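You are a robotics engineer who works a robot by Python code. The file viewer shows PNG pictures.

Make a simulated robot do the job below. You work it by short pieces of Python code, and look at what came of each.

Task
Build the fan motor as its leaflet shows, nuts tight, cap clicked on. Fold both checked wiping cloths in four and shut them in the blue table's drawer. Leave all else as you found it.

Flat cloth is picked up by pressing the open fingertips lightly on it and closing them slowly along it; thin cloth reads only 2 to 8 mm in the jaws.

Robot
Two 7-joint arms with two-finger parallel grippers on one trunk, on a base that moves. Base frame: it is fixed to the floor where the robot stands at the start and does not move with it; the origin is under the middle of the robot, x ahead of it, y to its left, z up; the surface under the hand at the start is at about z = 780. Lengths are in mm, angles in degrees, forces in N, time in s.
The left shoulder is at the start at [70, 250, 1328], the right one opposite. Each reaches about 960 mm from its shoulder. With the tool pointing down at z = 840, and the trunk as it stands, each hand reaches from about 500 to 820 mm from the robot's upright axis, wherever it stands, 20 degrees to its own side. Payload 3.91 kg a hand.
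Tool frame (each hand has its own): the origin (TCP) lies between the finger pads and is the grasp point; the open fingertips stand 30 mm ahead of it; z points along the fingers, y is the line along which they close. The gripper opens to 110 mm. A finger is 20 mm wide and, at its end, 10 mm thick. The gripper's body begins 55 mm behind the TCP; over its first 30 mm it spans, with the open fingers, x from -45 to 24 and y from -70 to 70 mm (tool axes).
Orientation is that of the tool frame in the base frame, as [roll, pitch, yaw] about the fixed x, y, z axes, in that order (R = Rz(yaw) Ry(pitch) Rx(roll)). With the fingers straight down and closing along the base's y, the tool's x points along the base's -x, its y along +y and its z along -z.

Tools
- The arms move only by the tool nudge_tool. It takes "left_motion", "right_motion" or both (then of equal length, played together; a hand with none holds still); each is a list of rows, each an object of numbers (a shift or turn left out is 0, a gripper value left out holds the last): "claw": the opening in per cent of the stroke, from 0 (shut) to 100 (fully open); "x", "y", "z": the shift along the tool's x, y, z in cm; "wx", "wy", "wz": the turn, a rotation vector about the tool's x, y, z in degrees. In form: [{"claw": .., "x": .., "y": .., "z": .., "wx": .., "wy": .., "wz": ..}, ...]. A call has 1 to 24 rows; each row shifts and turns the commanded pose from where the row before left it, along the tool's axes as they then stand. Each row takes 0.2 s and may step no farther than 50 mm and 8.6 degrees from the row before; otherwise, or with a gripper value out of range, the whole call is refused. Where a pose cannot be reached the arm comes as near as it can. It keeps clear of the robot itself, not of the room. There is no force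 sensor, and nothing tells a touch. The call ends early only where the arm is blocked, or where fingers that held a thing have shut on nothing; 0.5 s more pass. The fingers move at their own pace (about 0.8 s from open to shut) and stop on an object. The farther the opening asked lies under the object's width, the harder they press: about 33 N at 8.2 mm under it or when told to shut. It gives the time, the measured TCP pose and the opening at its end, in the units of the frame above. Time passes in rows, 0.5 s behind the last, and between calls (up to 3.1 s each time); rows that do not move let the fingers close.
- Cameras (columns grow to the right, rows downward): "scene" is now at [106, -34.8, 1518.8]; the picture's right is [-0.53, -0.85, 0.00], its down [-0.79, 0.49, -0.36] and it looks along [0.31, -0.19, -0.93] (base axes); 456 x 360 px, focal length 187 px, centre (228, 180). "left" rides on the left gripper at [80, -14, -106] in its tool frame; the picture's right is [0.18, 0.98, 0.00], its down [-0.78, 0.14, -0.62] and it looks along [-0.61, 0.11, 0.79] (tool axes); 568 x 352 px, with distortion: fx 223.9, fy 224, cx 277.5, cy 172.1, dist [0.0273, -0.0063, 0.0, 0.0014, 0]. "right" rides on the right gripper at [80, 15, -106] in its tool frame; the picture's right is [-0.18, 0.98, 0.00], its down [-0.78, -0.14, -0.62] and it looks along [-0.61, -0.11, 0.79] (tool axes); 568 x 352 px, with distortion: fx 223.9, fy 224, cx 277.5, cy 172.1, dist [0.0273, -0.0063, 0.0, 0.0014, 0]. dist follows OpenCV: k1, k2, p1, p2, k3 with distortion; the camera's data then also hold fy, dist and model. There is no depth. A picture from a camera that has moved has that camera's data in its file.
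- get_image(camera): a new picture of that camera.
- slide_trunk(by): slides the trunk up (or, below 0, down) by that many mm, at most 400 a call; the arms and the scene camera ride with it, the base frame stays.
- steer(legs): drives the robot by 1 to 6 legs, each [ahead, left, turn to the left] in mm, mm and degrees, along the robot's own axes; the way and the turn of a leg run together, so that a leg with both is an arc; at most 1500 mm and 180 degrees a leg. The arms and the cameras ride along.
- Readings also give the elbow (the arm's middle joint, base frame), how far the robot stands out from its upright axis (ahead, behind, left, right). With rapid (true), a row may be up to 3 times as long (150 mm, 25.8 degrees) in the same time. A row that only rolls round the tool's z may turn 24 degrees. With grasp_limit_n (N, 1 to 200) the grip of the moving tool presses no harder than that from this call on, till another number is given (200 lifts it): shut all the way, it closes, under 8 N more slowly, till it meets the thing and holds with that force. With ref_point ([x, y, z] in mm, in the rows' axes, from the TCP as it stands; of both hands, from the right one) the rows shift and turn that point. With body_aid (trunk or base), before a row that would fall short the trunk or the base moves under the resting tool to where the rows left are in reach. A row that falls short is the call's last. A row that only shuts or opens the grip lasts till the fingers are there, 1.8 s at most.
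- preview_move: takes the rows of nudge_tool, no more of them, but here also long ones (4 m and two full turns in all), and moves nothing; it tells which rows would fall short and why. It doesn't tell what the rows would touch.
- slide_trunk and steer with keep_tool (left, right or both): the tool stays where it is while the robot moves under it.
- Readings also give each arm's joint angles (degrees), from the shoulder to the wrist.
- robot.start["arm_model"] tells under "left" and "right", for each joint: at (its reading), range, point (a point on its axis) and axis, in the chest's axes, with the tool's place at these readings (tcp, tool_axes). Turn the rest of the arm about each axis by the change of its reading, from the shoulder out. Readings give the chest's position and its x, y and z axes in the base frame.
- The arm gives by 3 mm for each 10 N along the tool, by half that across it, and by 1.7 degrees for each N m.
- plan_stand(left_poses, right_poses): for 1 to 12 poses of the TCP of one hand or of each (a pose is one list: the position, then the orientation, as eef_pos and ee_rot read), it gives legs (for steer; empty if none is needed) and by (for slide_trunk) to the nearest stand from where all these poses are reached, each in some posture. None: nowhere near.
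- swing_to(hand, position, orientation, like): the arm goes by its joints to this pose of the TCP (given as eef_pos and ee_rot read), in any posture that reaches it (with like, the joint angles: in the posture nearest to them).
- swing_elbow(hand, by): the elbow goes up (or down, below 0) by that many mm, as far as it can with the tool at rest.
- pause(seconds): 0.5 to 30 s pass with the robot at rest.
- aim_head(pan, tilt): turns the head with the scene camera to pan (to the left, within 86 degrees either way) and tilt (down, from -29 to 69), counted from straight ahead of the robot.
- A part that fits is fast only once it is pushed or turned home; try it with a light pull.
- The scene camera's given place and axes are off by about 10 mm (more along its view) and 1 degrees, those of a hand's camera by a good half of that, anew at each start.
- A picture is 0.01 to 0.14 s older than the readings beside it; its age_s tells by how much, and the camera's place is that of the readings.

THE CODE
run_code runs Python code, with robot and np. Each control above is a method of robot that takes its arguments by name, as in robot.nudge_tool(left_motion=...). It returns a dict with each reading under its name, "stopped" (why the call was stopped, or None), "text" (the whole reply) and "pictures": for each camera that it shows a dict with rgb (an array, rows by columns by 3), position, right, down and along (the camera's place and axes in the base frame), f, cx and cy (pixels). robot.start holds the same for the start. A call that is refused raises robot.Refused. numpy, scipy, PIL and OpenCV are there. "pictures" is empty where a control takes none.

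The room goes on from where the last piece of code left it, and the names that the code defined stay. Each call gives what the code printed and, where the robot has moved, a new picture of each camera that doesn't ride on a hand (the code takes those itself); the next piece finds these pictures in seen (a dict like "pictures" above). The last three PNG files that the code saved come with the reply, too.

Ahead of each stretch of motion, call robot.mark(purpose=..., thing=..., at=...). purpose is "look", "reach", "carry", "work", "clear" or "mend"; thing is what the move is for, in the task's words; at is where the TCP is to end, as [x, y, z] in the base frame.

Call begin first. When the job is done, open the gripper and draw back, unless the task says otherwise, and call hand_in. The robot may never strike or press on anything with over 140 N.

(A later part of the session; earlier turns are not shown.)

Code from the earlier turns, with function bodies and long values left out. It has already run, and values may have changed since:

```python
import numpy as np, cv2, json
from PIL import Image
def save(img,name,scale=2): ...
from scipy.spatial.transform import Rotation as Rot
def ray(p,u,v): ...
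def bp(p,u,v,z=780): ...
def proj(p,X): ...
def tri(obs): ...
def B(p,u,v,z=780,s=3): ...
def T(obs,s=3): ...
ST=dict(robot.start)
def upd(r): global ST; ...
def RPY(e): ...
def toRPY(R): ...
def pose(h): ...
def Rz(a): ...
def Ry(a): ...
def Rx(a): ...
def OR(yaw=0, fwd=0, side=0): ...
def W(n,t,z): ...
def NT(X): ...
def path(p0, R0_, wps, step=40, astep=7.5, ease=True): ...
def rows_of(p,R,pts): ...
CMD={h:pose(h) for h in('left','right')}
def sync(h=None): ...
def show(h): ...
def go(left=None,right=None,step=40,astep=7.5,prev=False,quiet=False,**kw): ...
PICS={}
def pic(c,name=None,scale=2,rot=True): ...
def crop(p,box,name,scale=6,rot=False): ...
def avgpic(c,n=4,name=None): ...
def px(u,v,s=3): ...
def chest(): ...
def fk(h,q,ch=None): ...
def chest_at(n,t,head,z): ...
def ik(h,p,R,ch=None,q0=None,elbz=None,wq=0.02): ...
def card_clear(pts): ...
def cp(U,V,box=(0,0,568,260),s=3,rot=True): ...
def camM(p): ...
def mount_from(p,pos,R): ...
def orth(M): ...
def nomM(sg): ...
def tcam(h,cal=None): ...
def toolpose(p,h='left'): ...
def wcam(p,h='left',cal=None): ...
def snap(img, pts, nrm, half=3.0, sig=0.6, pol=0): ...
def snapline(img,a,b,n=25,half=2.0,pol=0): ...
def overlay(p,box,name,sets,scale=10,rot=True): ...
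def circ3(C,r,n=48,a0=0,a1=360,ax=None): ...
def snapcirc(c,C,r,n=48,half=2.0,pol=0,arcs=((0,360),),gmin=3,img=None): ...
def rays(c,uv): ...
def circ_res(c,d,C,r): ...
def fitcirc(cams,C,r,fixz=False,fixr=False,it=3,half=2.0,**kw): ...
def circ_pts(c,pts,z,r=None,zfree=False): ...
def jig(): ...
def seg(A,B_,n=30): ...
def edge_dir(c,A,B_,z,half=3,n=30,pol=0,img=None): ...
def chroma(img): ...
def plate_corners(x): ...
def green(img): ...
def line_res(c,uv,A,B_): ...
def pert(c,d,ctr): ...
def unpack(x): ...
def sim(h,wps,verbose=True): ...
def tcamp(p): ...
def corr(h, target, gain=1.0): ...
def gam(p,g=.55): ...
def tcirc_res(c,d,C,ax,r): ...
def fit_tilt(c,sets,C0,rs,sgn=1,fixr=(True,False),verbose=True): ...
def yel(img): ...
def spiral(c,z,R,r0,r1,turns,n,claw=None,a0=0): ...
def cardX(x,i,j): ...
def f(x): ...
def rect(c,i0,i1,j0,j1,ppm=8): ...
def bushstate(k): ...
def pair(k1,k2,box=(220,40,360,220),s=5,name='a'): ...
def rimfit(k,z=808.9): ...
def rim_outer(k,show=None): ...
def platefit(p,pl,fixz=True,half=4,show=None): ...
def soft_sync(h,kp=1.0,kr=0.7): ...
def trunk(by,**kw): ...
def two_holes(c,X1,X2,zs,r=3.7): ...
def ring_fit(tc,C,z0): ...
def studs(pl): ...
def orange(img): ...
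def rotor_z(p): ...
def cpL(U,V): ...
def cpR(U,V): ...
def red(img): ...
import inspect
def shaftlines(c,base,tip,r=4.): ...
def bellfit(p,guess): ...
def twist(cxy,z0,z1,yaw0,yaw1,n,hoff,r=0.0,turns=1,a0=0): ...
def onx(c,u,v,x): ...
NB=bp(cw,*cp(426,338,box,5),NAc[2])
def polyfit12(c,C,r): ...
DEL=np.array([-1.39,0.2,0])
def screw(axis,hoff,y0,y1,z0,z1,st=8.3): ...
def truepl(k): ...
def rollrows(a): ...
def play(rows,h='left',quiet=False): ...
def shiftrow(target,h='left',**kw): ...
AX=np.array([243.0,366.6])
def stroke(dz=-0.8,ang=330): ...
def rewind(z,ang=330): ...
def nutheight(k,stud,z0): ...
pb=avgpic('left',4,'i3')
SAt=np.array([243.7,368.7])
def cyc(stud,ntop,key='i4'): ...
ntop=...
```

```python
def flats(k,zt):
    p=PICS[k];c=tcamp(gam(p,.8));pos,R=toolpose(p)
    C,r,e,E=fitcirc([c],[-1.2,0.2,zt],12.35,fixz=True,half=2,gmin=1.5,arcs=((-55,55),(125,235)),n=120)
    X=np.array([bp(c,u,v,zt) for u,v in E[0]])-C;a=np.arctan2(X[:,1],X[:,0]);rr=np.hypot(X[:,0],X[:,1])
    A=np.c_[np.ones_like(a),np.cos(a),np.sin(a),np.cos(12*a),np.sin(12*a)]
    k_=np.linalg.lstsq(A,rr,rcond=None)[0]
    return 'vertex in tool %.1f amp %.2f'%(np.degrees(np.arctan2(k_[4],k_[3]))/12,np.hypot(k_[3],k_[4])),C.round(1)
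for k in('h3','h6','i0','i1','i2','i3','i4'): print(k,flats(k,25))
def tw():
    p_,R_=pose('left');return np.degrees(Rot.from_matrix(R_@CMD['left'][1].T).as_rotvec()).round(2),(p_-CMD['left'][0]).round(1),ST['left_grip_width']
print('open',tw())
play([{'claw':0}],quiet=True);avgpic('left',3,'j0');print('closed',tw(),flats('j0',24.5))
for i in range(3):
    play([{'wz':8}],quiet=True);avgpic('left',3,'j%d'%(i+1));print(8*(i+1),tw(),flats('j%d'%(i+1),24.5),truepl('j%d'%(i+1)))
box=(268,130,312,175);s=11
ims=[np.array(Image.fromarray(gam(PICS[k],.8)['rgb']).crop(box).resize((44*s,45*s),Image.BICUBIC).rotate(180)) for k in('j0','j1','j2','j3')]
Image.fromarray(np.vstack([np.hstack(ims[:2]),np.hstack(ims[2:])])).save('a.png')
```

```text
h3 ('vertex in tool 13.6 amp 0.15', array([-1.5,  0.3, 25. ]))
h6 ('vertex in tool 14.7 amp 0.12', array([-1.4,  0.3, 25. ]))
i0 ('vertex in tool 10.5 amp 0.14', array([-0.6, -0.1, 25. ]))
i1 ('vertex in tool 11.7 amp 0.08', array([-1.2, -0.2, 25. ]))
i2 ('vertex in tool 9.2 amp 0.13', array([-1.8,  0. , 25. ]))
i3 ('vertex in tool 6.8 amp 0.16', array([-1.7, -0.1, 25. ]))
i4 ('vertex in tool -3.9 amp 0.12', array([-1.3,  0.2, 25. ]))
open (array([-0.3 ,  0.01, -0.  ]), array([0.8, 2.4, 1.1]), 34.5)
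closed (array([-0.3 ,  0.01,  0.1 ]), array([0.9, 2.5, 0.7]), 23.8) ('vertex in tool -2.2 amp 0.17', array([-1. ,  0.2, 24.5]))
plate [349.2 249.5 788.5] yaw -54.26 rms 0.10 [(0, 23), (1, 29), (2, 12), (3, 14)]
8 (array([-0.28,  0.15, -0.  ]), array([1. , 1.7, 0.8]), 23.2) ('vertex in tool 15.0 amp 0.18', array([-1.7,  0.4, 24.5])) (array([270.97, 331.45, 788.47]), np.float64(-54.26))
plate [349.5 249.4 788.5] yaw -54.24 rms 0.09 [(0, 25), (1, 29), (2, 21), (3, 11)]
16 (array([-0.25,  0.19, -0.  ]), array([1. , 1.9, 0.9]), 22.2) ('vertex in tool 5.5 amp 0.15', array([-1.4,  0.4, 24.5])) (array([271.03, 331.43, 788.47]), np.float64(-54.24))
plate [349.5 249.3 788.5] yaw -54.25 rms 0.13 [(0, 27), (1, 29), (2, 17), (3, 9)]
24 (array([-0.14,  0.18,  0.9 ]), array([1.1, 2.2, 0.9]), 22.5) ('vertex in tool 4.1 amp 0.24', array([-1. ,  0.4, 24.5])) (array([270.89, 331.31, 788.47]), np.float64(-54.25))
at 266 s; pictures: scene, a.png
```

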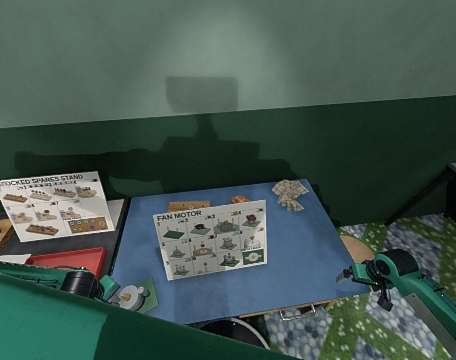

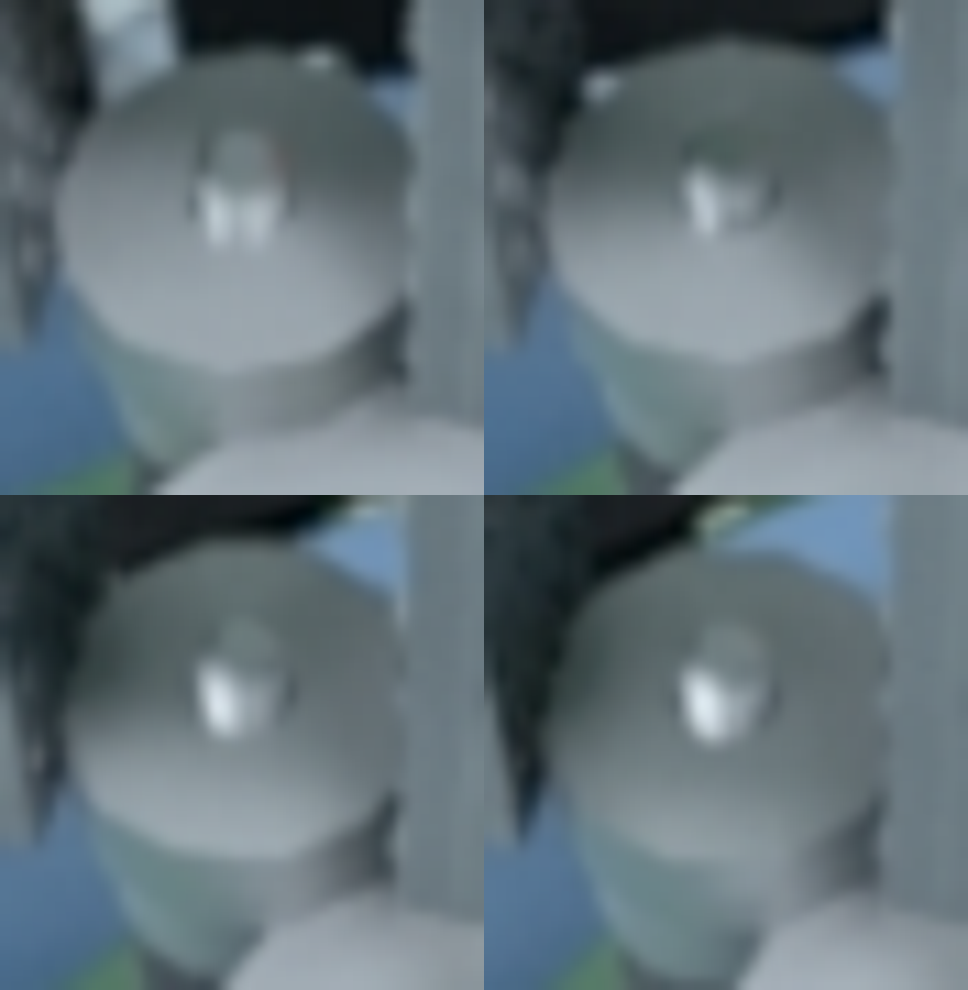

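```python
print([(k,PICS[k]['rgb'].shape[1],NT(PICS[k]['position']).round().tolist()) for k in PICS])
NBt=np.r_[NB[:2],807.]
out=[]
for k,p in PICS.items():
    if p['rgb'].shape[1]!=568 or p['position'][1]<0: continue
    cw=wcam(p);d=NBt-cw['position'];q=proj(cw,NBt)[0]
    ang=np.degrees(np.arctan2(np.hypot(d[0],d[1]),-d[2]))
    if d@cw['along']>0 and 10<q[0]<558 and 10<q[1]<342 and np.linalg.norm(d)<400: out.append((k,round(ang),round(np.linalg.norm(d)),q.round().tolist()))
print(out)
```

```text
[('leaf1', 568, [255.0, -71.0, 1075.0]), ('sc1', 456, [142.0, -21.0, 1549.0]), ('over1', 568, [568.0, 111.0, 1231.0]), ('sc2', 456, [143.0, -20.0, 1628.0]), ('over2', 568, [569.0, 108.0, 1231.0]), ('rb1', 568, [516.0, 231.0, 1106.0]), ('rb2', 568, [502.0, 202.0, 991.0]), ('rb3', 568, [501.0, 190.0, 917.0]), ('rb4', 568, [502.0, 190.0, 920.0]), ('rb5', 568, [502.0, 215.0, 995.0]), ('j1', 568, [312.0, 213.0, 1000.0]), ('j2', 568, [301.0, 217.0, 1000.0]), ('j3', 568, [292.0, 222.0, 1000.0]), ('j4', 568, [310.0, 321.0, 932.0]), ('j5', 568, [310.0, 320.0, 971.0]), ('j6', 568, [311.0, 320.0, 1030.0]), ('sc3', 456, [163.0, -73.0, 1628.0]), ('k1', 568, [760.0, 225.0, 1006.0]), ('k2', 568, [743.0, 200.0, 956.0]), ('k3', 568, [743.0, 199.0, 940.0]), ('k4', 568, [743.0, 210.0, 1000.0]), ('j7', 568, [311.0, 323.0, 955.0]), ('j8', 568, [309.0, 322.0, 938.0]), ('j9', 568, [309.0, 322.0, 934.0]), ('j10', 568, [310.0, 323.0, 951.0]), ('j11', 568, [311.0, 322.0, 950.0]), ('j12', 568, [312.0, 322.0, 950.0]), ('j13', 568, [311.0, 324.0, 957.0]), ('j14', 568, [293.0, 383.0, 957.0]), ('j15', 568, [310.0, 324.0, 941.0]), ('j16', 568, [310.0, 324.0, 944.0]), ('j17', 568, [311.0, 325.0, 950.0]), ('j18', 568, [309.0, 324.0, 956.0]), ('j19', 568, [308.0, 323.0, 942.0]), ('j20', 568, [364.0, 331.0,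 941.0]), ('j21', 568, [407.0, 198.0, 938.0]), ('j22', 568, [406.0, 198.0, 936.0]), ('j23', 568, [418.0, 289.0, 934.0]), ('j24', 568, [410.0, 302.0, 963.0]), ('j25', 568, [308.0, 324.0, 1029.0]), ('sc4', 456, [163.0, -73.0, 1628.0]), ('s1', 568, [337.0, -365.0, 1032.0]), ('s2', 568, [337.0, -365.0, 977.0]), ('s3', 568, [339.0, -360.0, 928.0]), ('s4', 568, [338.0, -360.0, 1036.0]), ('s5', 568, [308.0, 318.0, 1026.0]), ('s6', 568, [308.0, 316.0, 1010.0]), ('s7', 568, [308.0, 316.0, 971.0]), ('s8', 568, [308.0, 316.0, 953.0]), ('s9', 568, [308.0, 316.0, 953.0]), ('s10', 568, [307.0, 316.0, 1031.0]), ('r1', 568, [696.0, 60.0, 1040.0]), ('r2', 568, [705.0, 42.0, 982.0]), ('r3', 568, [704.0, 43.0, 1052.0]), ('r4', 568, [309.0, 318.0, 1055.0]), ('r5', 568, [307.0, 316.0, 1012.0]), ('r6', 568, [308.0, 316.0, 994.0]), ('r7', 568, [350.0, 326.0, 994.0]), ('r8', 568, [351.0, 326.0, 994.0]), ('r9', 568, [350.0, 326.0, 1057.0]), ('d1', 568, [711.0, 223.0, 985.0]), ('d2', 568, [713.0, 220.0, 936.0]), ('d3', 568, [351.0, 326.0, 1060.0]), ('d4', 568, [351.0, 323.0, 1044.0]), ('d5', 568, [352.0, 325.0, 1053.0]), ('d6', 568, [486.0, 399.0, 897.0]), ('d7', 568, [486.0, 399.0, 886.0]), ('d8', 568, [479.0, 361.0, 926.0]), ('d9', 568, [480.0, 360.0, 918.0]), ('e0', 568, [479.0, 359.0, 918.0]), ('e1', 568, [351.0, 327.0, 1057.0]), ('e2', 568, [352.0, 326.0, 1048.0]), ('e3', 568, [352.0, 325.0, 1048.0]), ('e4', 568, [352.0, 328.0, 1049.0]), ('e5', 568, [352.0, 328.0, 1044.0]), ('e6', 568, [352.0, 327.0, 982.0]), ('e7', 568, [351.0, 327.0, 1056.0]), ('f0', 568, [722.0, 347.0, 986.0]), ('f1', 568, [719.0, 346.0, 921.0]), ('f2', 568, [308.0, 317.0, 1062.0]), ('f3', 568, [307.0, 318.0, 1012.0]), ('f4', 568, [308.0, 316.0, 979.0]), ('f5', 568, [307.0, 318.0, 1056.0]), ('g0', 568, [761.0, 187.0, 986.0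]), ('g1', 568, [760.0, 188.0, 941.0]), ('g2', 568, [760.0, 189.0, 941.0]), ('g3', 568, [353.0, 328.0, 1065.0]), ('g4', 568, [352.0, 328.0, 1056.0]), ('g5', 568, [352.0, 328.0, 1051.0]), ('g6', 568, [352.0, 329.0, 1003.0]), ('g7', 568, [352.0, 328.0, 1002.0]), ('g8', 568, [352.0, 328.0, 1002.0]), ('g9', 568, [352.0, 328.0, 1002.0]), ('g10', 568, [351.0, 328.0, 1002.0]), ('g11', 568, [403.0, 308.0, 1000.0]), ('g12', 568, [323.0, 324.0, 998.0]), ('g13', 568, [358.0, 328.0, 996.0]), ('g14', 568, [330.0, 326.0, 996.0]), ('g15', 568, [331.0, 326.0, 1056.0]), ('h0', 568, [698.0, 157.0, 981.0]), ('h1', 568, [698.0, 157.0, 937.0]), ('h2', 568, [699.0, 156.0, 938.0]), ('h3', 568, [324.0, 211.0, 1044.0]), ('h4', 568, [322.0, 212.0, 1018.0]), ('h5', 568, [323.0, 212.0, 1010.0]), ('h6', 568, [322.0, 212.0, 1004.0]), ('h7', 568, [255.0, 314.0, 1003.0]), ('h8', 568, [383.0, 353.0, 1003.0]), ('h9', 568, [376.0, 224.0, 1002.0]), ('h10', 568, [376.0, 224.0, 1002.0]), ('i0', 568, [323.0, 212.0, 1004.0]), ('i1', 568, [363.0, 216.0, 1002.0]), ('i2', 568, [363.0, 216.0, 1001.0]), ('i3', 568, [323.0, 212.0, 1001.0]), ('i4', 568, [323.0, 212.0, 1000.0]), ('j0', 568, [323.0, 212.0, 1000.0])]
[('rb2', 57, 344, [121.0, 215.0]), ('rb3', 68, 304, [90.0, 276.0]), ('rb4', 67, 304, [92.0, 272.0]), ('rb5', 57, 352, [111.0, 212.0]), ('k1', 45, 287, [324.0, 197.0]), ('k2', 49, 233, [342.0, 212.0]), ('k3', 52, 223, [346.0, 223.0]), ('k4', 44, 272, [336.0, 187.0]), ('r1', 14, 243, [307.0, 66.0]), ('r2', 13, 183, [318.0, 55.0]), ('r3', 10, 252, [308.0, 41.0]), ('d1', 47, 269, [241.0, 207.0]), ('d2', 55, 235, [234.0, 242.0]), ('f0', 60, 371, [301.0, 267.0]), ('f1', 70, 343, [313.0, 315.0]), ('g0', 41, 244, [237.0, 183.0]), ('g1', 50, 213, [231.0, 216.0]), ('g2', 50, 213, [231.0, 217.0]), ('h0', 38, 225, [294.0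, 172.0]), ('h1', 46, 192, [300.0, 203.0]), ('h2', 45, 192, [300.0, 202.0])]
at 266 s; pictures: none, as the robot has not moved
```

```python
tiles=[]
for k in('k2','k3','d2','h1','h2','r2'):
    p=PICS[k];cw=wcam(p);q=proj(cw,NBt-[0,0,5])[0].round().astype(int);box=(q[0]-22,q[1]-22,q[0]+22,q[1]+22);s=9
    im=np.array(Image.fromarray(gam(p,.8)['rgb']).crop(box).resize((44*s,44*s),Image.BICUBIC))
    for dz,col in((0,(255,0,0)),(12,(0,255,0))):
        for u,v in proj(cw,circ3(NBt-[0,0,dz],12.4,24)): cv2.circle(im,(int((u-box[0]+.5)*s),int((v-box[1]+.5)*s)),1,col,-1)
    tiles.append(im[::-1,::-1])
Image.fromarray(np.vstack([np.hstack(tiles[:3]),np.hstack(tiles[3:])])).save('a.png')
save(PICS['leaf1']['rgb'],'b.png',3)
```

```text
at 266 s; pictures: a.png, b.png
```

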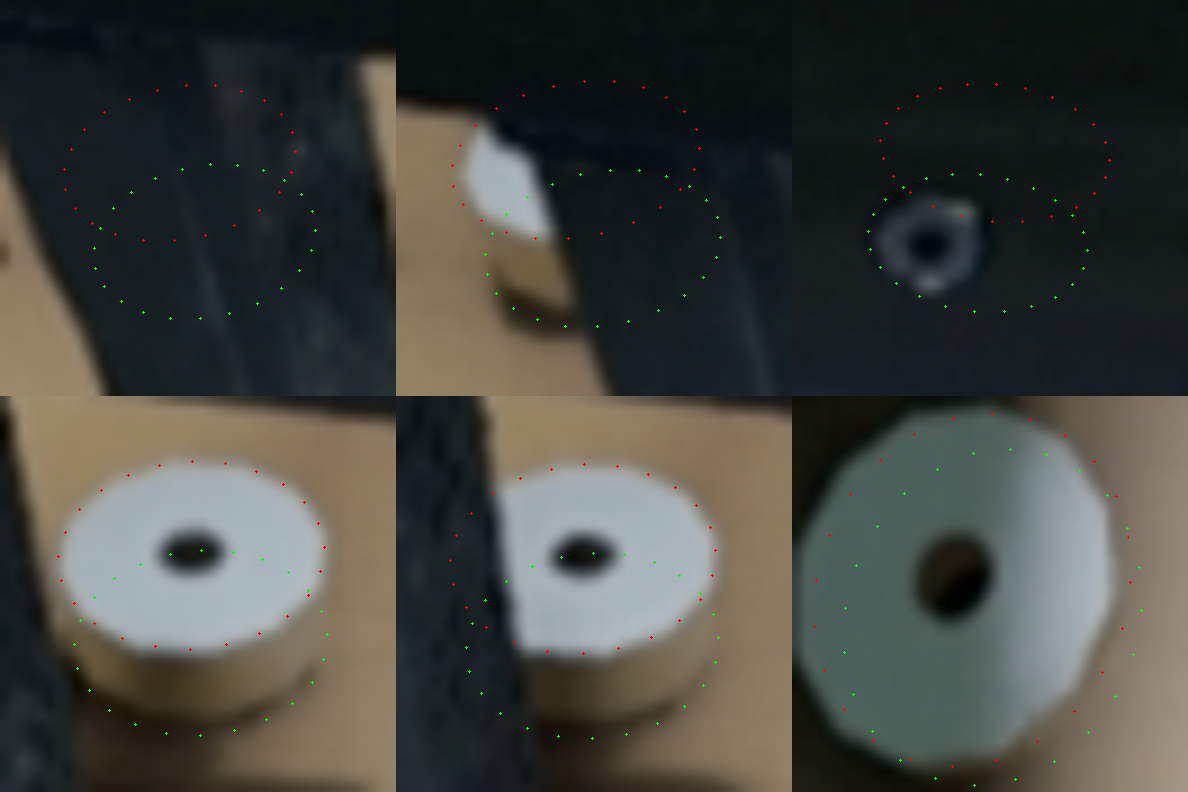

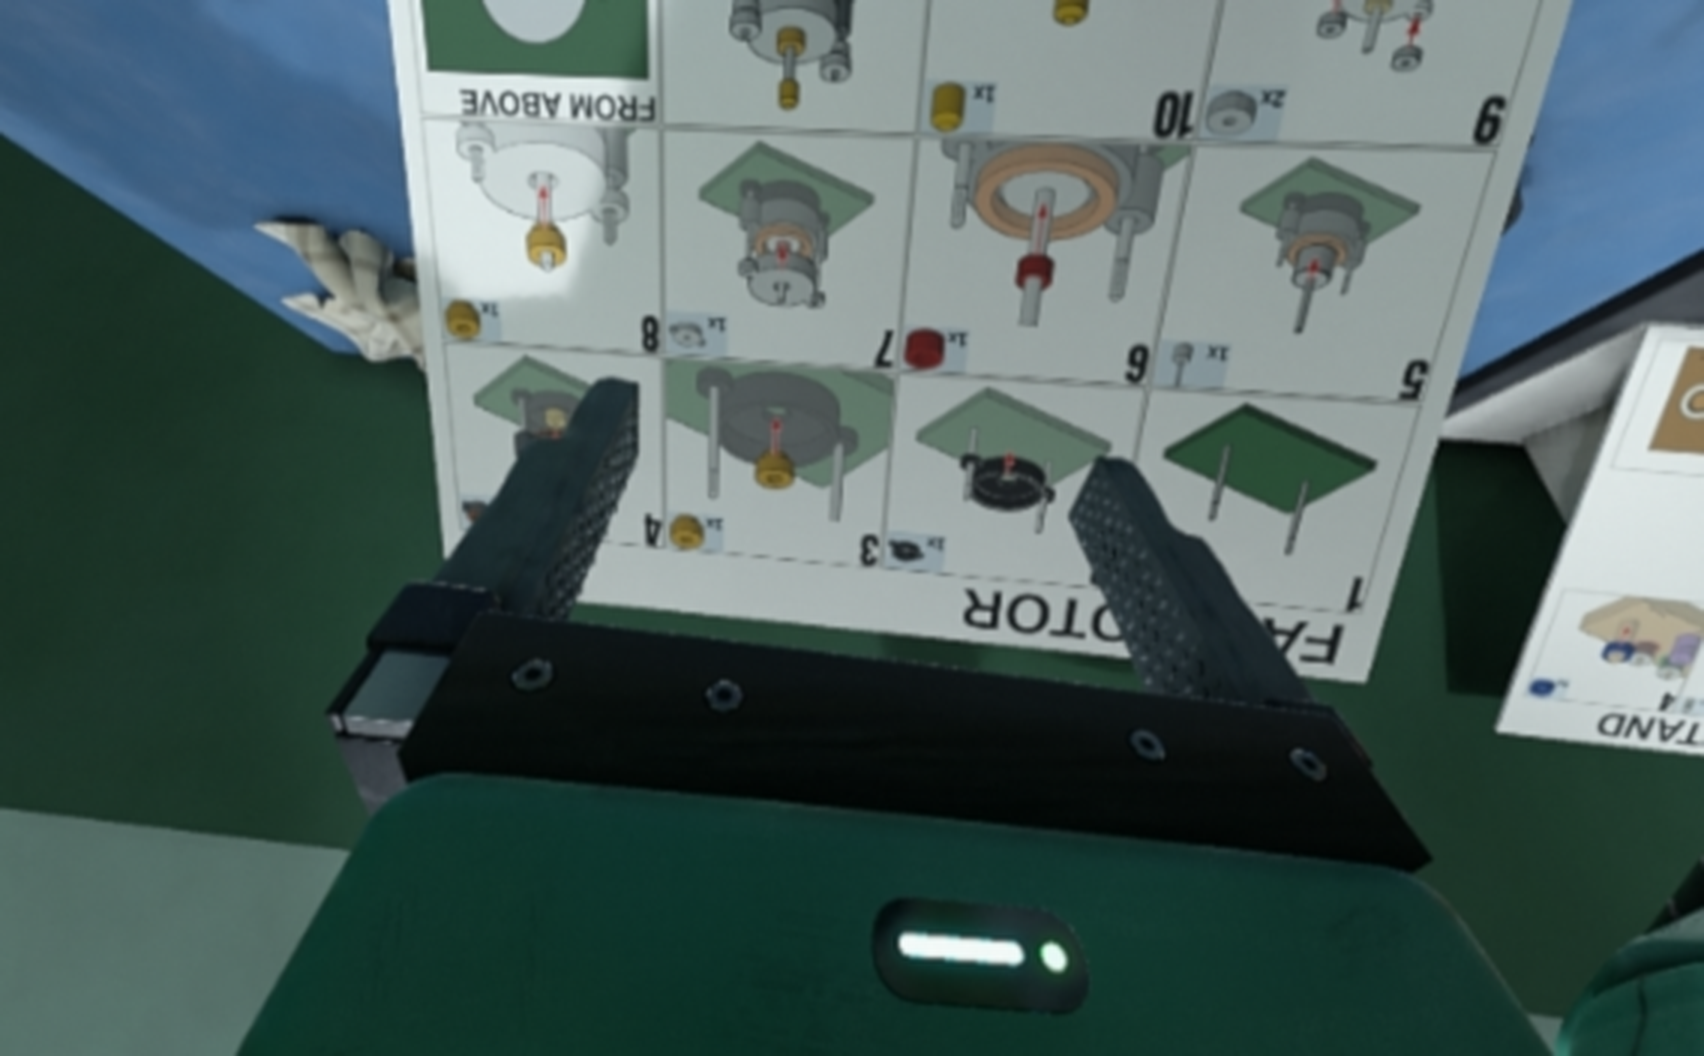

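```python
p=PICS['leaf1']
a=np.array(Image.fromarray(p['rgb']).crop((235,0,295,42)).resize((840,588),Image.LANCZOS).rotate(180))
b=np.array(Image.fromarray(p['rgb']).crop((395,0,485,48)).resize((840,448),Image.LANCZOS).rotate(180))
Image.fromarray(np.vstack([a,b])).save('a.png')
pr=avgpic('right',4,'R0');save(pr['rgb'],'b.png',2)
```

```text
at 266 s; pictures: a.png, b.png
```

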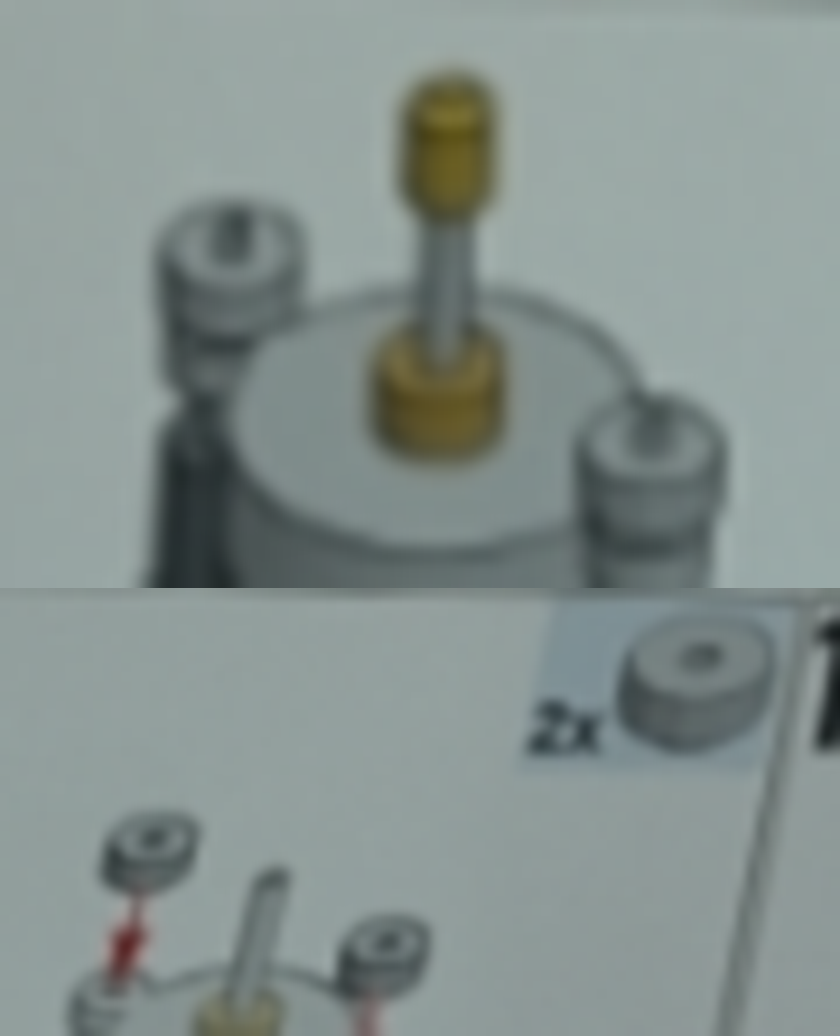

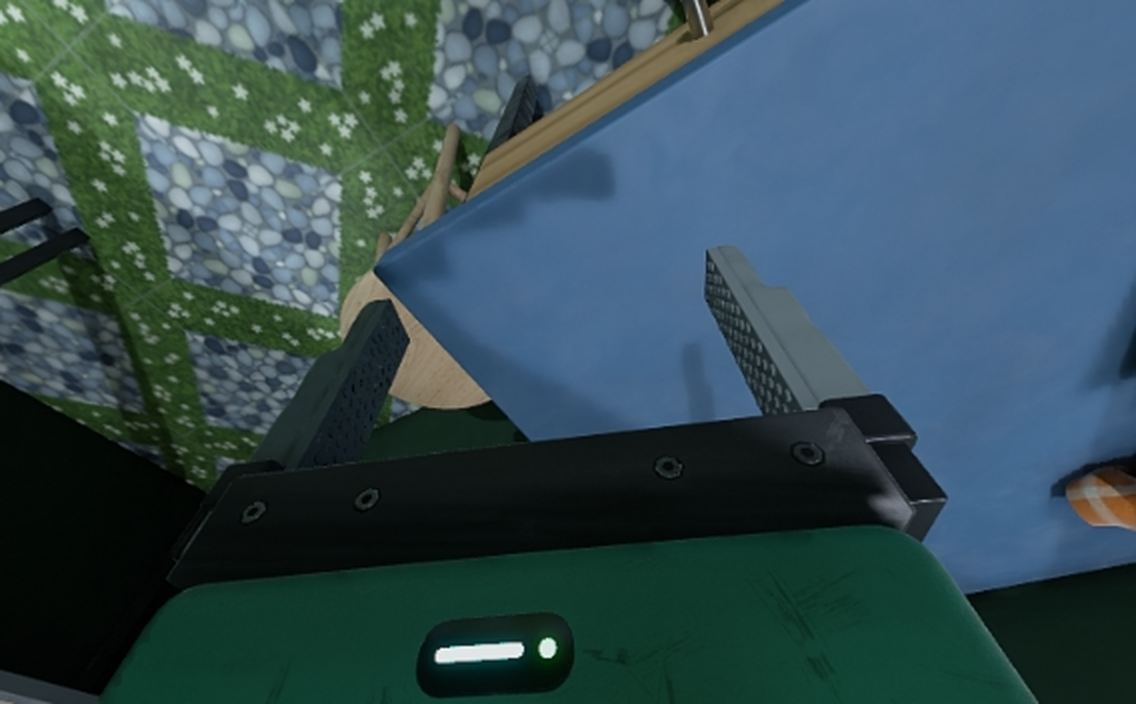

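```python
play([{'claw':31/1.1},shiftrow(np.r_[AX,889.8])],quiet=True)
avgpic('left',4,'j4a');print('open',tw(),flats('j4a',21.3))
play([{'claw':0}],quiet=True)
for i in range(3):
    play([{'wz':7},{'wz':7}],quiet=True);avgpic('left',3,'jj%d'%i);print(14*(i+1),tw(),flats('jj%d'%i,21.3),truepl('jj%d'%i))
box=(268,130,312,178);s=11
ims=[np.array(Image.fromarray(gam(PICS[k],.8)['rgb']).crop(box).resize((44*s,48*s),Image.BICUBIC).rotate(180)) for k in('j4a','jj0','jj1','jj2')]
Image.fromarray(np.vstack([np.hstack(ims[:2]),np.hstack(ims[2:])])).save('a.png')
```

```text
open (array([-0.23,  0.22, -0.3 ]), array([1.2, 2.7, 0.5]), 31.5) ('vertex in tool -1.0 amp 0.10', array([-0.9,  0.4, 21.3]))
plate [349.4 248.8 788.5] yaw -54.45 rms 0.09 [(0, 31), (1, 34), (2, 23)]
14 (array([-0.13, -0.15,  0.5 ]), array([1. , 2.5, 0.9]), 23.5) ('vertex in tool -7.9 amp 0.19', array([-0.7,  0.3, 21.3])) (array([270.64, 330.96, 788.47]), np.float64(-54.45))
plate [349.3 248.5 788.5] yaw -54.38 rms 0.11 [(0, 36), (1, 46), (2, 28)]
28 (array([-0.22, -0.04,  0.2 ]), array([1.3, 2.6, 1. ]), 23.8) ('vertex in tool 8.3 amp 0.07', array([-0.4,  0.2, 21.3])) (array([270.35, 330.91, 788.47]), np.float64(-54.38))
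plate [349.4 248.1 788.5] yaw -54.37 rms 0.12 [(0, 39), (1, 46), (2, 27)]
42 (array([-0.22,  0.02,  0.1 ]), array([0.3, 2.1, 0.9]), 22.5) ('vertex in tool -6.6 amp 0.16', array([-1.5,  0.3, 21.3])) (array([270.37, 330.77, 788.47]), np.float64(-54.37))
at 270 s; pictures: scene, a.png
```

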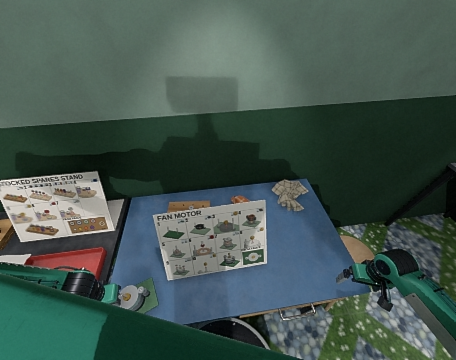

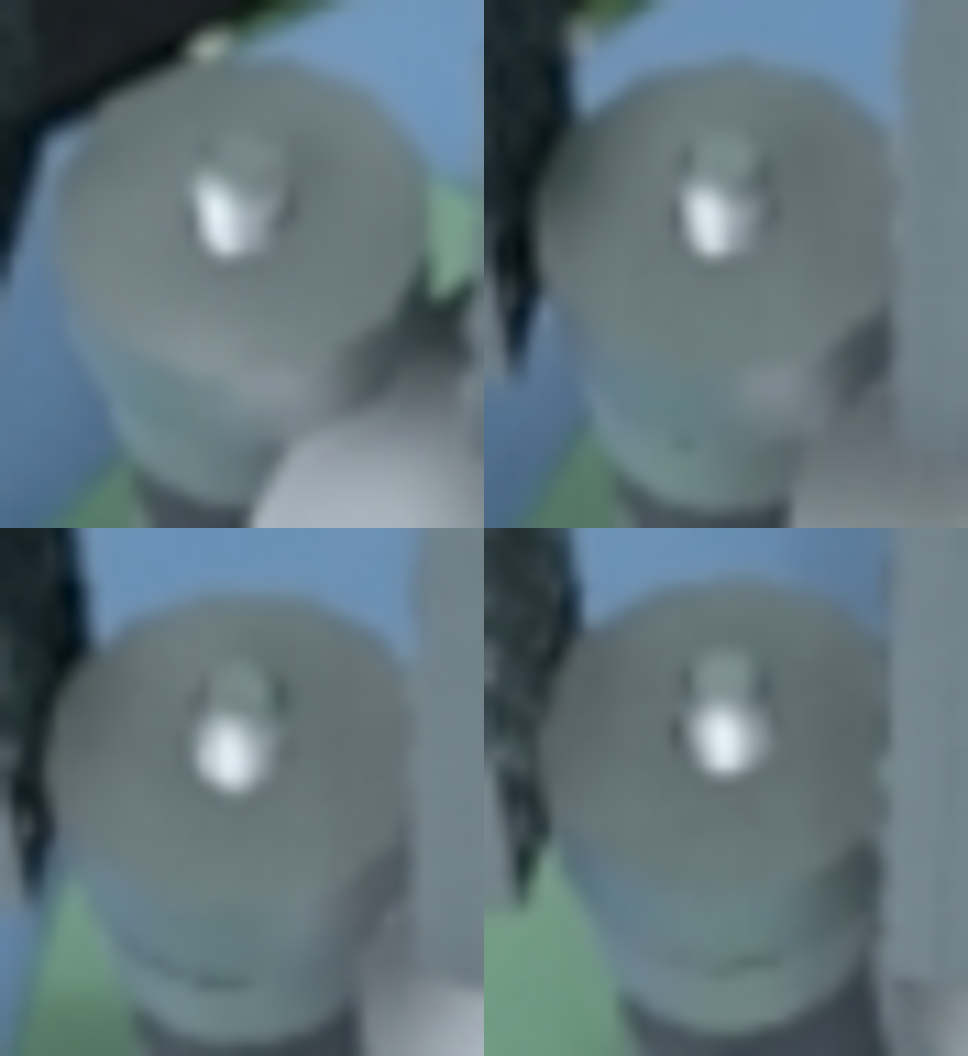

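```python
robot.mark(purpose='clear',thing='first nut',at=[244.,369.,948.])
Rc=CMD['left'][1];yw=np.degrees(np.arctan2(-Rc[1,0],-Rc[0,0]));print(yw)
Rr=OR(-66.9)
wp=[(np.r_[AX,948.],Rc,None,30.),(W(440,280,950),OR(yw-35),None),(W(550,258,945),OR(-50),None),(W(680,215,935),Rr,38),(W(725,100,910),Rr,38),(W(734.6,31.4,872),Rr,38)]
sim('left',wp+[(W(735.3,31.7,828),Rr,38)])
play([{'claw':35/1.1}],quiet=True)
go(left=wp[:1],quiet=True)
pb=avgpic('left',3,'l0');crop(gam(pb,.7),(220,30,360,200),'b',6,True)
robot.mark(purpose='reach',thing='second nut',at=[float(v) for v in W(735.3,31.7,828.5)])
go(left=wp[1:],astep=8.4)
pb=avgpic('left',4,'l1')
crop(gam(pb,.7),(200,40,380,240),'a',5,True)
```

```text
22.000000000000007
end q [ 51.  32. -80.  57.  67. -63. -35.] err 0.0 elbow [ 500.7  260.  1191.6] min card clearance 74
left pos [701.  225.1 872.8] NT [735.6  32.1 872.8] rpy [179.9, 0.2, 113.1] w 38.5 | meas-cmd [0.7 1.  0.8] [-0.1 -0.2  0. ] q [51.9, 37.0, -77.0, 66.3, 66.0, -68.1, -31.4] elb [409.1, 409.0, 1208.0]
at 277 s; pictures: scene, b.png, a.png
```

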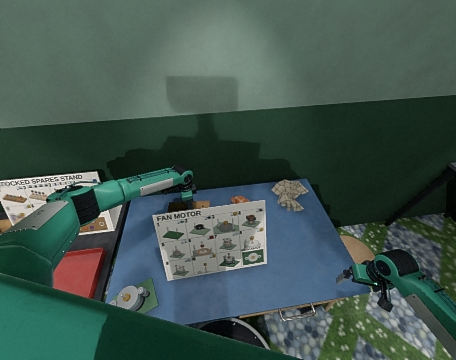

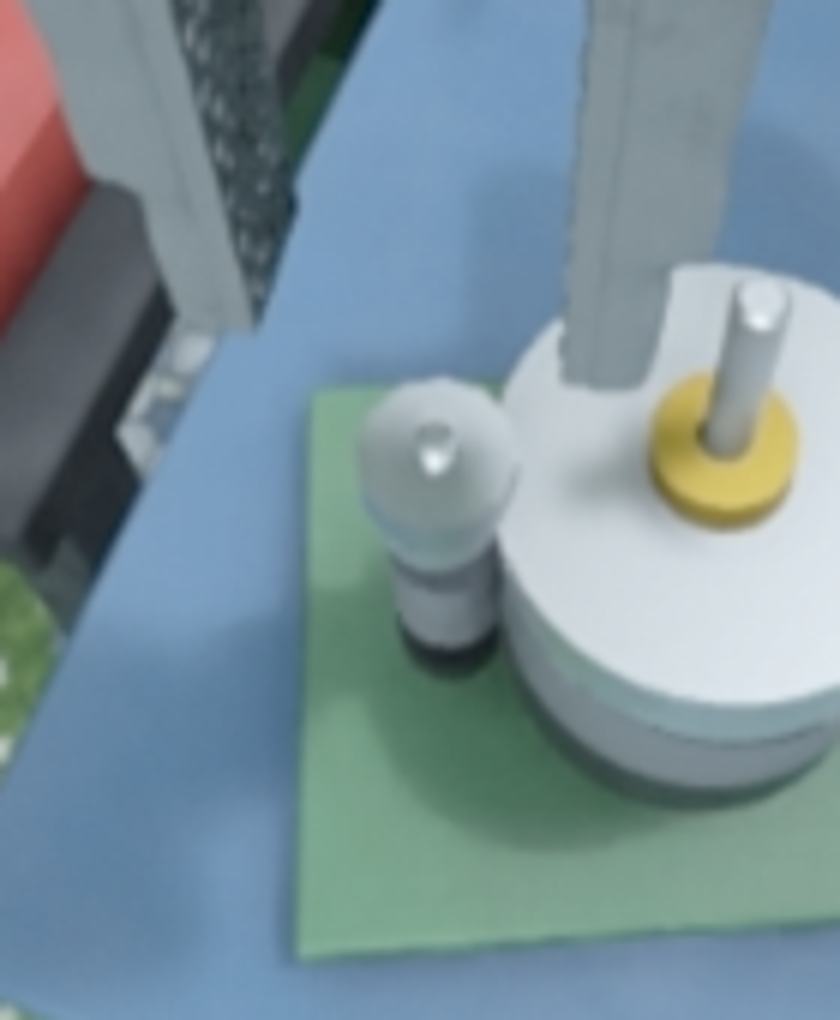

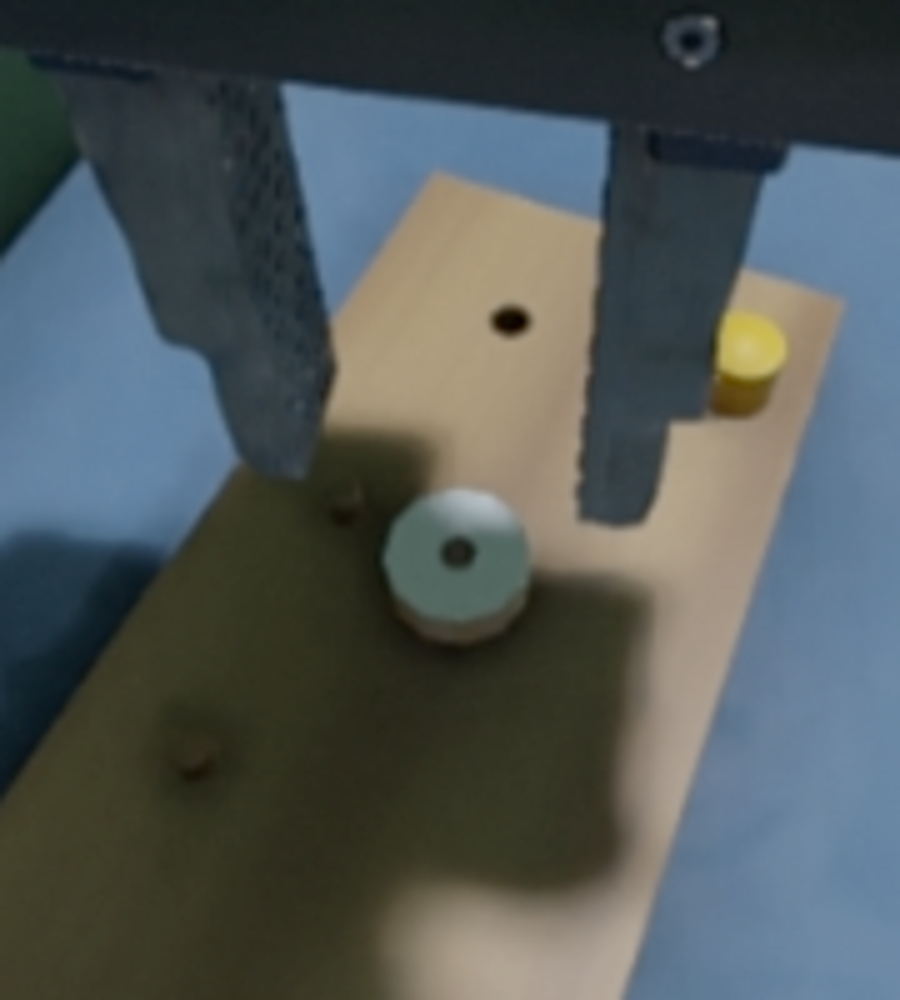

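```python
cw=wcam(gam(pb,.8));box=(200,40,380,240)
NBc,rn,e,_=fitcirc([cw,wcam(gam(PICS['h0'],.8))],bp(cw,*cp(457,552,box,5),807.3),12.4,half=2);print(NT(NBc),rn,e)
NBc,rn,e,_=fitcirc([cw],np.r_[NBc[:2],807.3],12.4,fixz=True,half=2);print(NT(NBc),rn,e,polyfit12(cw,NBc,rn)[3])
for z in(808,812,816): print('cap',NT(bp(cw,*cp(747,345,box,5),z)))
print('rack corner',[NT(bp(cw,*cp(U,V,box,5),794.5)) for U,V in((437,170),(845,300))])
v=polyfit12(cw,NBc,rn)[3][3];yw=((v+15-90+67)+15)%30-15-67;print(yw)
Rr=OR(yw)
g=np.r_[(NBc-Rr@DEL*[1,1,0])[:2]-[0.3,0.9],828.8]
go(left=[(g+[0,0,15],Rr,37),(g,Rr,35,10.)])
pa=avgpic('left',3,'l2');ca=wcam(gam(pa,.8))
C2,r2,e,_=fitcirc([cw,ca],NBc,12.46,half=2);print('nut',NT(C2),r2,e)
pos,R=toolpose(pa);print('in tool',R.T@(C2-pos))
overlay(gam(pa,.7),(200,110,330,215),'a',[proj(ca,circ3(C2,3.2,20)),proj(ca,circ3(C2,r2)),proj(ca,circ3(C2-[0,0,9],r2))],scale=7)
```

```text
[736.2  30.9 805. ] 12.60997131818778 0.35318271709814786
[736.1  32.1 807.3] 12.403064870623137 0.21902948401964806 (12, np.float64(12.45), np.float64(0.138), np.float64(6.9))
cap [696.8 -26.9 808. ]
cap [696.9 -23.7 812. ]
cap [697.  -20.4 816. ]
rack corner [array([776.8, -67.4, 794.5]), array([678.5, -56.5, 794.5])]
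-68.1
left pos [701.9 226.1 834. ] NT [736.7  32.9 834. ] rpy [179.6, 0.3, 111.8] w 35.5 | meas-cmd [1.3 0.6 5.2] [-0.1 -0.5 -0.1] q [50.6, 33.7, -78.7, 59.2, 66.5, -63.4, -35.5] elb [411.0, 390.0, 1194.0]
nut [736.4  31.6 806.2] 12.439044262222579 0.26983258790899756
in tool [-1.19574237 -0.52165364 27.4587622 ]
at 278 s; pictures: scene, a.png
```

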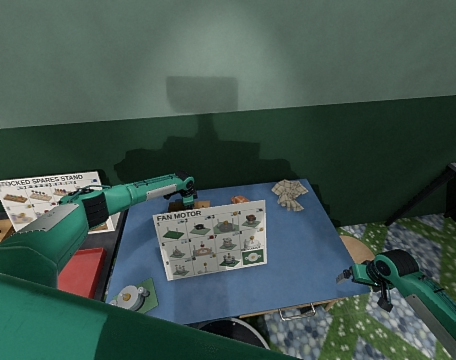

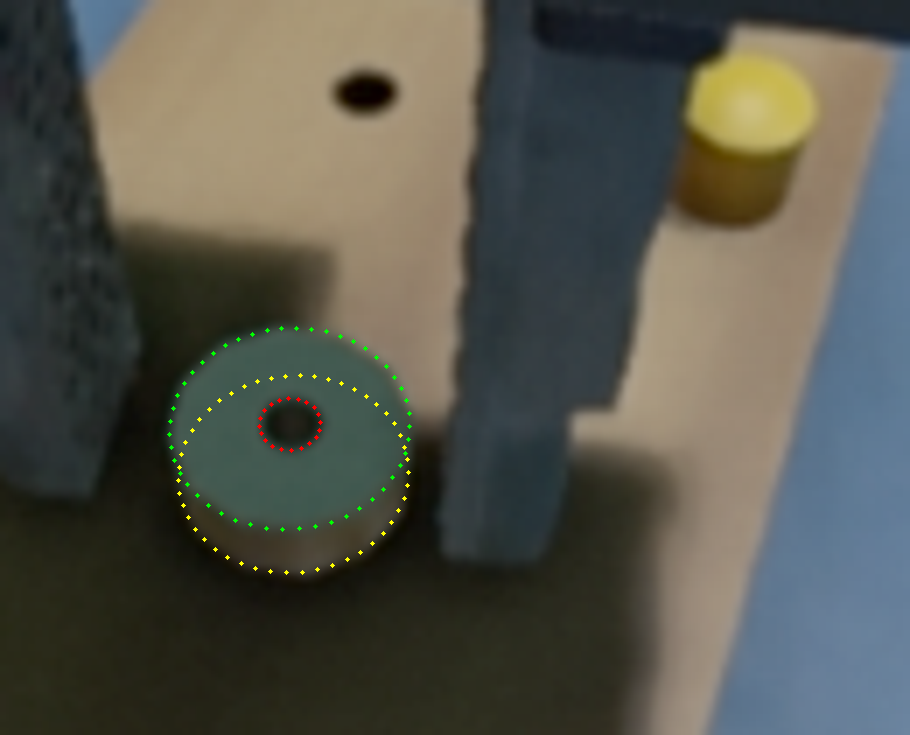

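```python
for z in(799,801.3):
    P_=bp(cw,*cp(347,492,box,5),z);print(NT(P_),'in tool',(R.T@(P_-pos)).round(1))
crop(gam(pb,.5),(285,120,325,160),'a',18,True)
print(NT(tri([(cw,*cp(747,345,box,5)),(ca,*cp(748,103,(200,110,330,215),7))])[0]))
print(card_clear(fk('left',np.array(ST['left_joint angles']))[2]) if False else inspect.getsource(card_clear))
```

```text
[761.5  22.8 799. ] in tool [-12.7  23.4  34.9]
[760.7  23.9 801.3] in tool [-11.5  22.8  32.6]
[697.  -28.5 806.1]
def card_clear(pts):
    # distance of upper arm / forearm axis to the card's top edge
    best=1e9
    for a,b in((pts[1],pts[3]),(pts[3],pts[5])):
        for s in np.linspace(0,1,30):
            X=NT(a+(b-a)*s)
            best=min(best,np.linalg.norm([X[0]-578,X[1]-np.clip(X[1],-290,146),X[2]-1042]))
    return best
at 278 s; pictures: a.png
```

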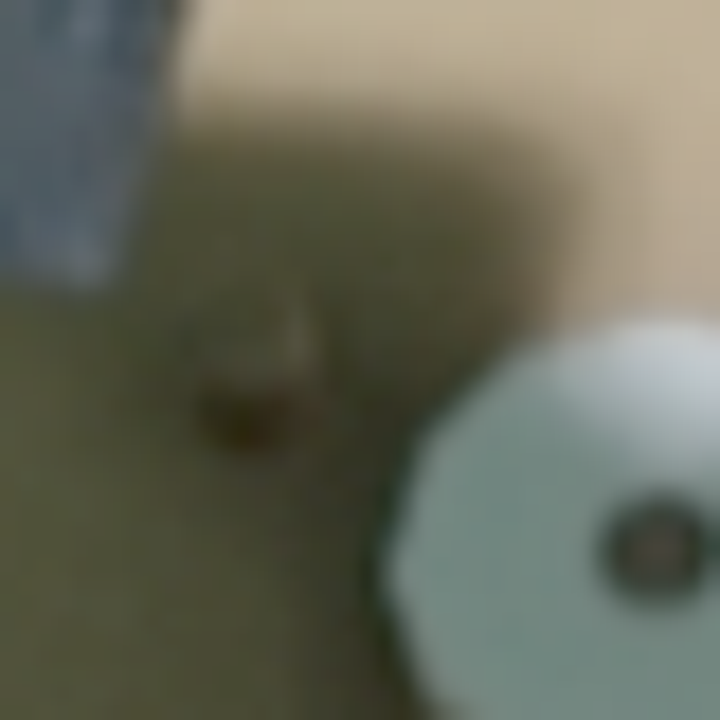

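```python
robot.mark(purpose='mend',thing='second nut',at=[float(v) for v in g])
Rr2=OR(yw+30);g=np.r_[(C2-Rr@DEL*[1,1,0])[:2]-[0.6,0.7],828.6]
go(left=[(np.r_[g[:2],836.],Rr,None),(np.r_[g[:2],836.],Rr2,33),(g,Rr2,33,5.)])
if pose('left')[0][2]<830.5:
    robot.mark(purpose='reach',thing='second nut',at=[float(v) for v in g])
    go(left=[(g,Rr2,0)])
pa=avgpic('left',3,'l3');c=tcamp(gam(pa,.8));pos,R=toolpose(pa);zt=pos[2]-806.7
hn,rh,e,_=fitcirc([c],[-1.4,0.2,zt],3.1,fixz=True,half=2);print(hn,rh,e,flats('l3',zt))
crop(gam(pa,.7),(200,110,350,215),'a',6,True)
```

```text
left pos [701.3 226.  829.9] NT [736.1  32.9 829.9] rpy [-179.9, 0.1, 141.8] w 32.2 | meas-cmd [0.7 0.7 1.3] [-0.1 -0.  -0.1] q [48.4, 33.0, -74.3, 58.8, 64.0, -65.2, -6.6] elb [405.1, 387.0, 1183.1]
left pos [701.1 226.5 829.8] NT [736.   33.5 829.8] rpy [-179.9, 0.1, 141.8] w 22.5 | meas-cmd [0.5 1.2 1.2] [-0.1 -0.  -0.1] q [48.4, 33.1, -74.3, 58.7, 64.0, -65.3, -6.7] elb [405.1, 387.0, 1183.1]
[-1.52617031  0.59479436 23.06367405] 3.0384931942200275 0.09190947339212116 ('vertex in tool 7.0 amp 0.13', array([-1.5,  1. , 23.1]))
at 280 s; pictures: scene, a.png
```

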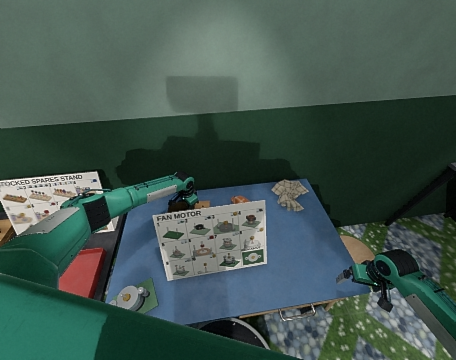

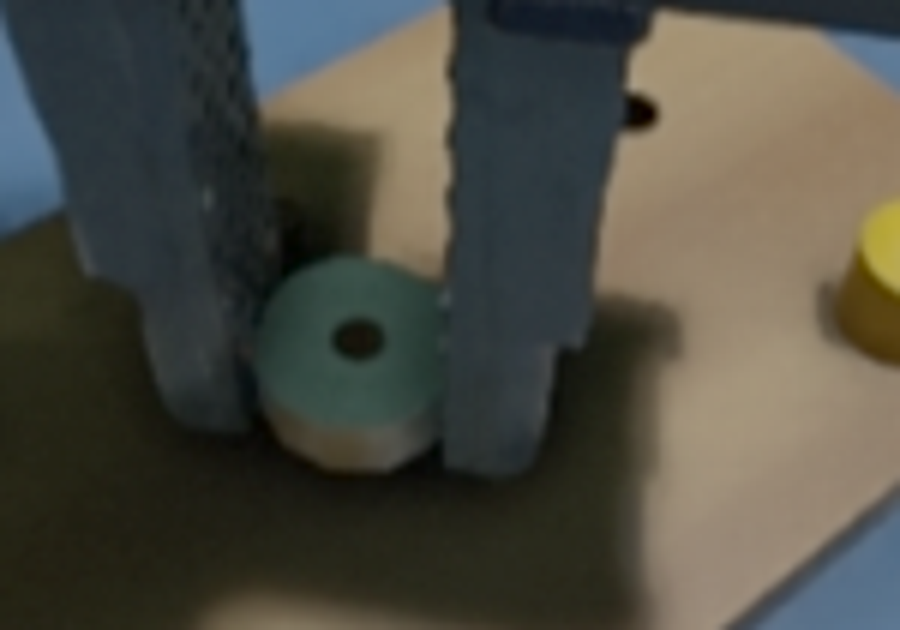

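```python
SBt=np.array([297.6,294.0])
wpB=[(g+[0,0,20],Rr2,None,15.),(W(725,90,895),Rr2,None),(W(680,215,935),OR(-30),None),(W(560,255,950),OR(10),None),(W(450,235,950),OR(50),None),(np.r_[SBt-[0.6,1.8],940.],OR(88),None,25.)]
sim('left',wpB)
robot.mark(purpose='carry',thing='second nut',at=[297.6,294.,896.])
go(left=wpB,astep=8.4)
pb=avgpic('left',5,'l4');cw=wcam(gam(pb,.8));c=tcamp(gam(pb,.8));pos,R=toolpose(pb)
hn,rh,e,_=fitcirc([c],hn,3.1,fixz=True,half=1.5);print(hn,rh,e);print(truepl('l4'))
SBv=np.r_[SBt,874.5]+R@DEL
overlay(gam(pb,.7),(230,70,350,230),'a',[proj(cw,circ3(SBv,3,16)),proj(cw,circ3(np.r_[SBv[:2],855.4],11,24)),proj(c,circ3(hn,3.1,16))],scale=7)
crop(gam(pb,1.0),(275,104,303,138),'b',28,True)
```

```text
end q [ 16.  79. -75. 134.  36. -62. 161.] err 0.0 elbow [ 342.4  522.4 1317.3] min card clearance 75
left pos [297.6 294.7 941.2] NT [364.8 205.7 941.2] rpy [-179.9, -0.1, -92.3] w 22.5 | meas-cmd [0.6 2.5 1.2] [-0.1 -0.1 -0.3] q [17.8, 79.9, -76.7, 134.6, 35.7, -61.1, 160.9] elb [192.2, 594.1, 1324.1]
[-1.69023874  0.32945203 23.06367405] 3.087672412778903 0.0817832587787307
plate [350.3 249.  788.5] yaw -54.40 rms 0.10 [(0, 8), (1, 46), (2, 46), (3, 20)]
(array([272.37, 331.19, 788.47]), np.float64(-54.4))
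at 285 s; pictures: scene, a.png, b.png
```

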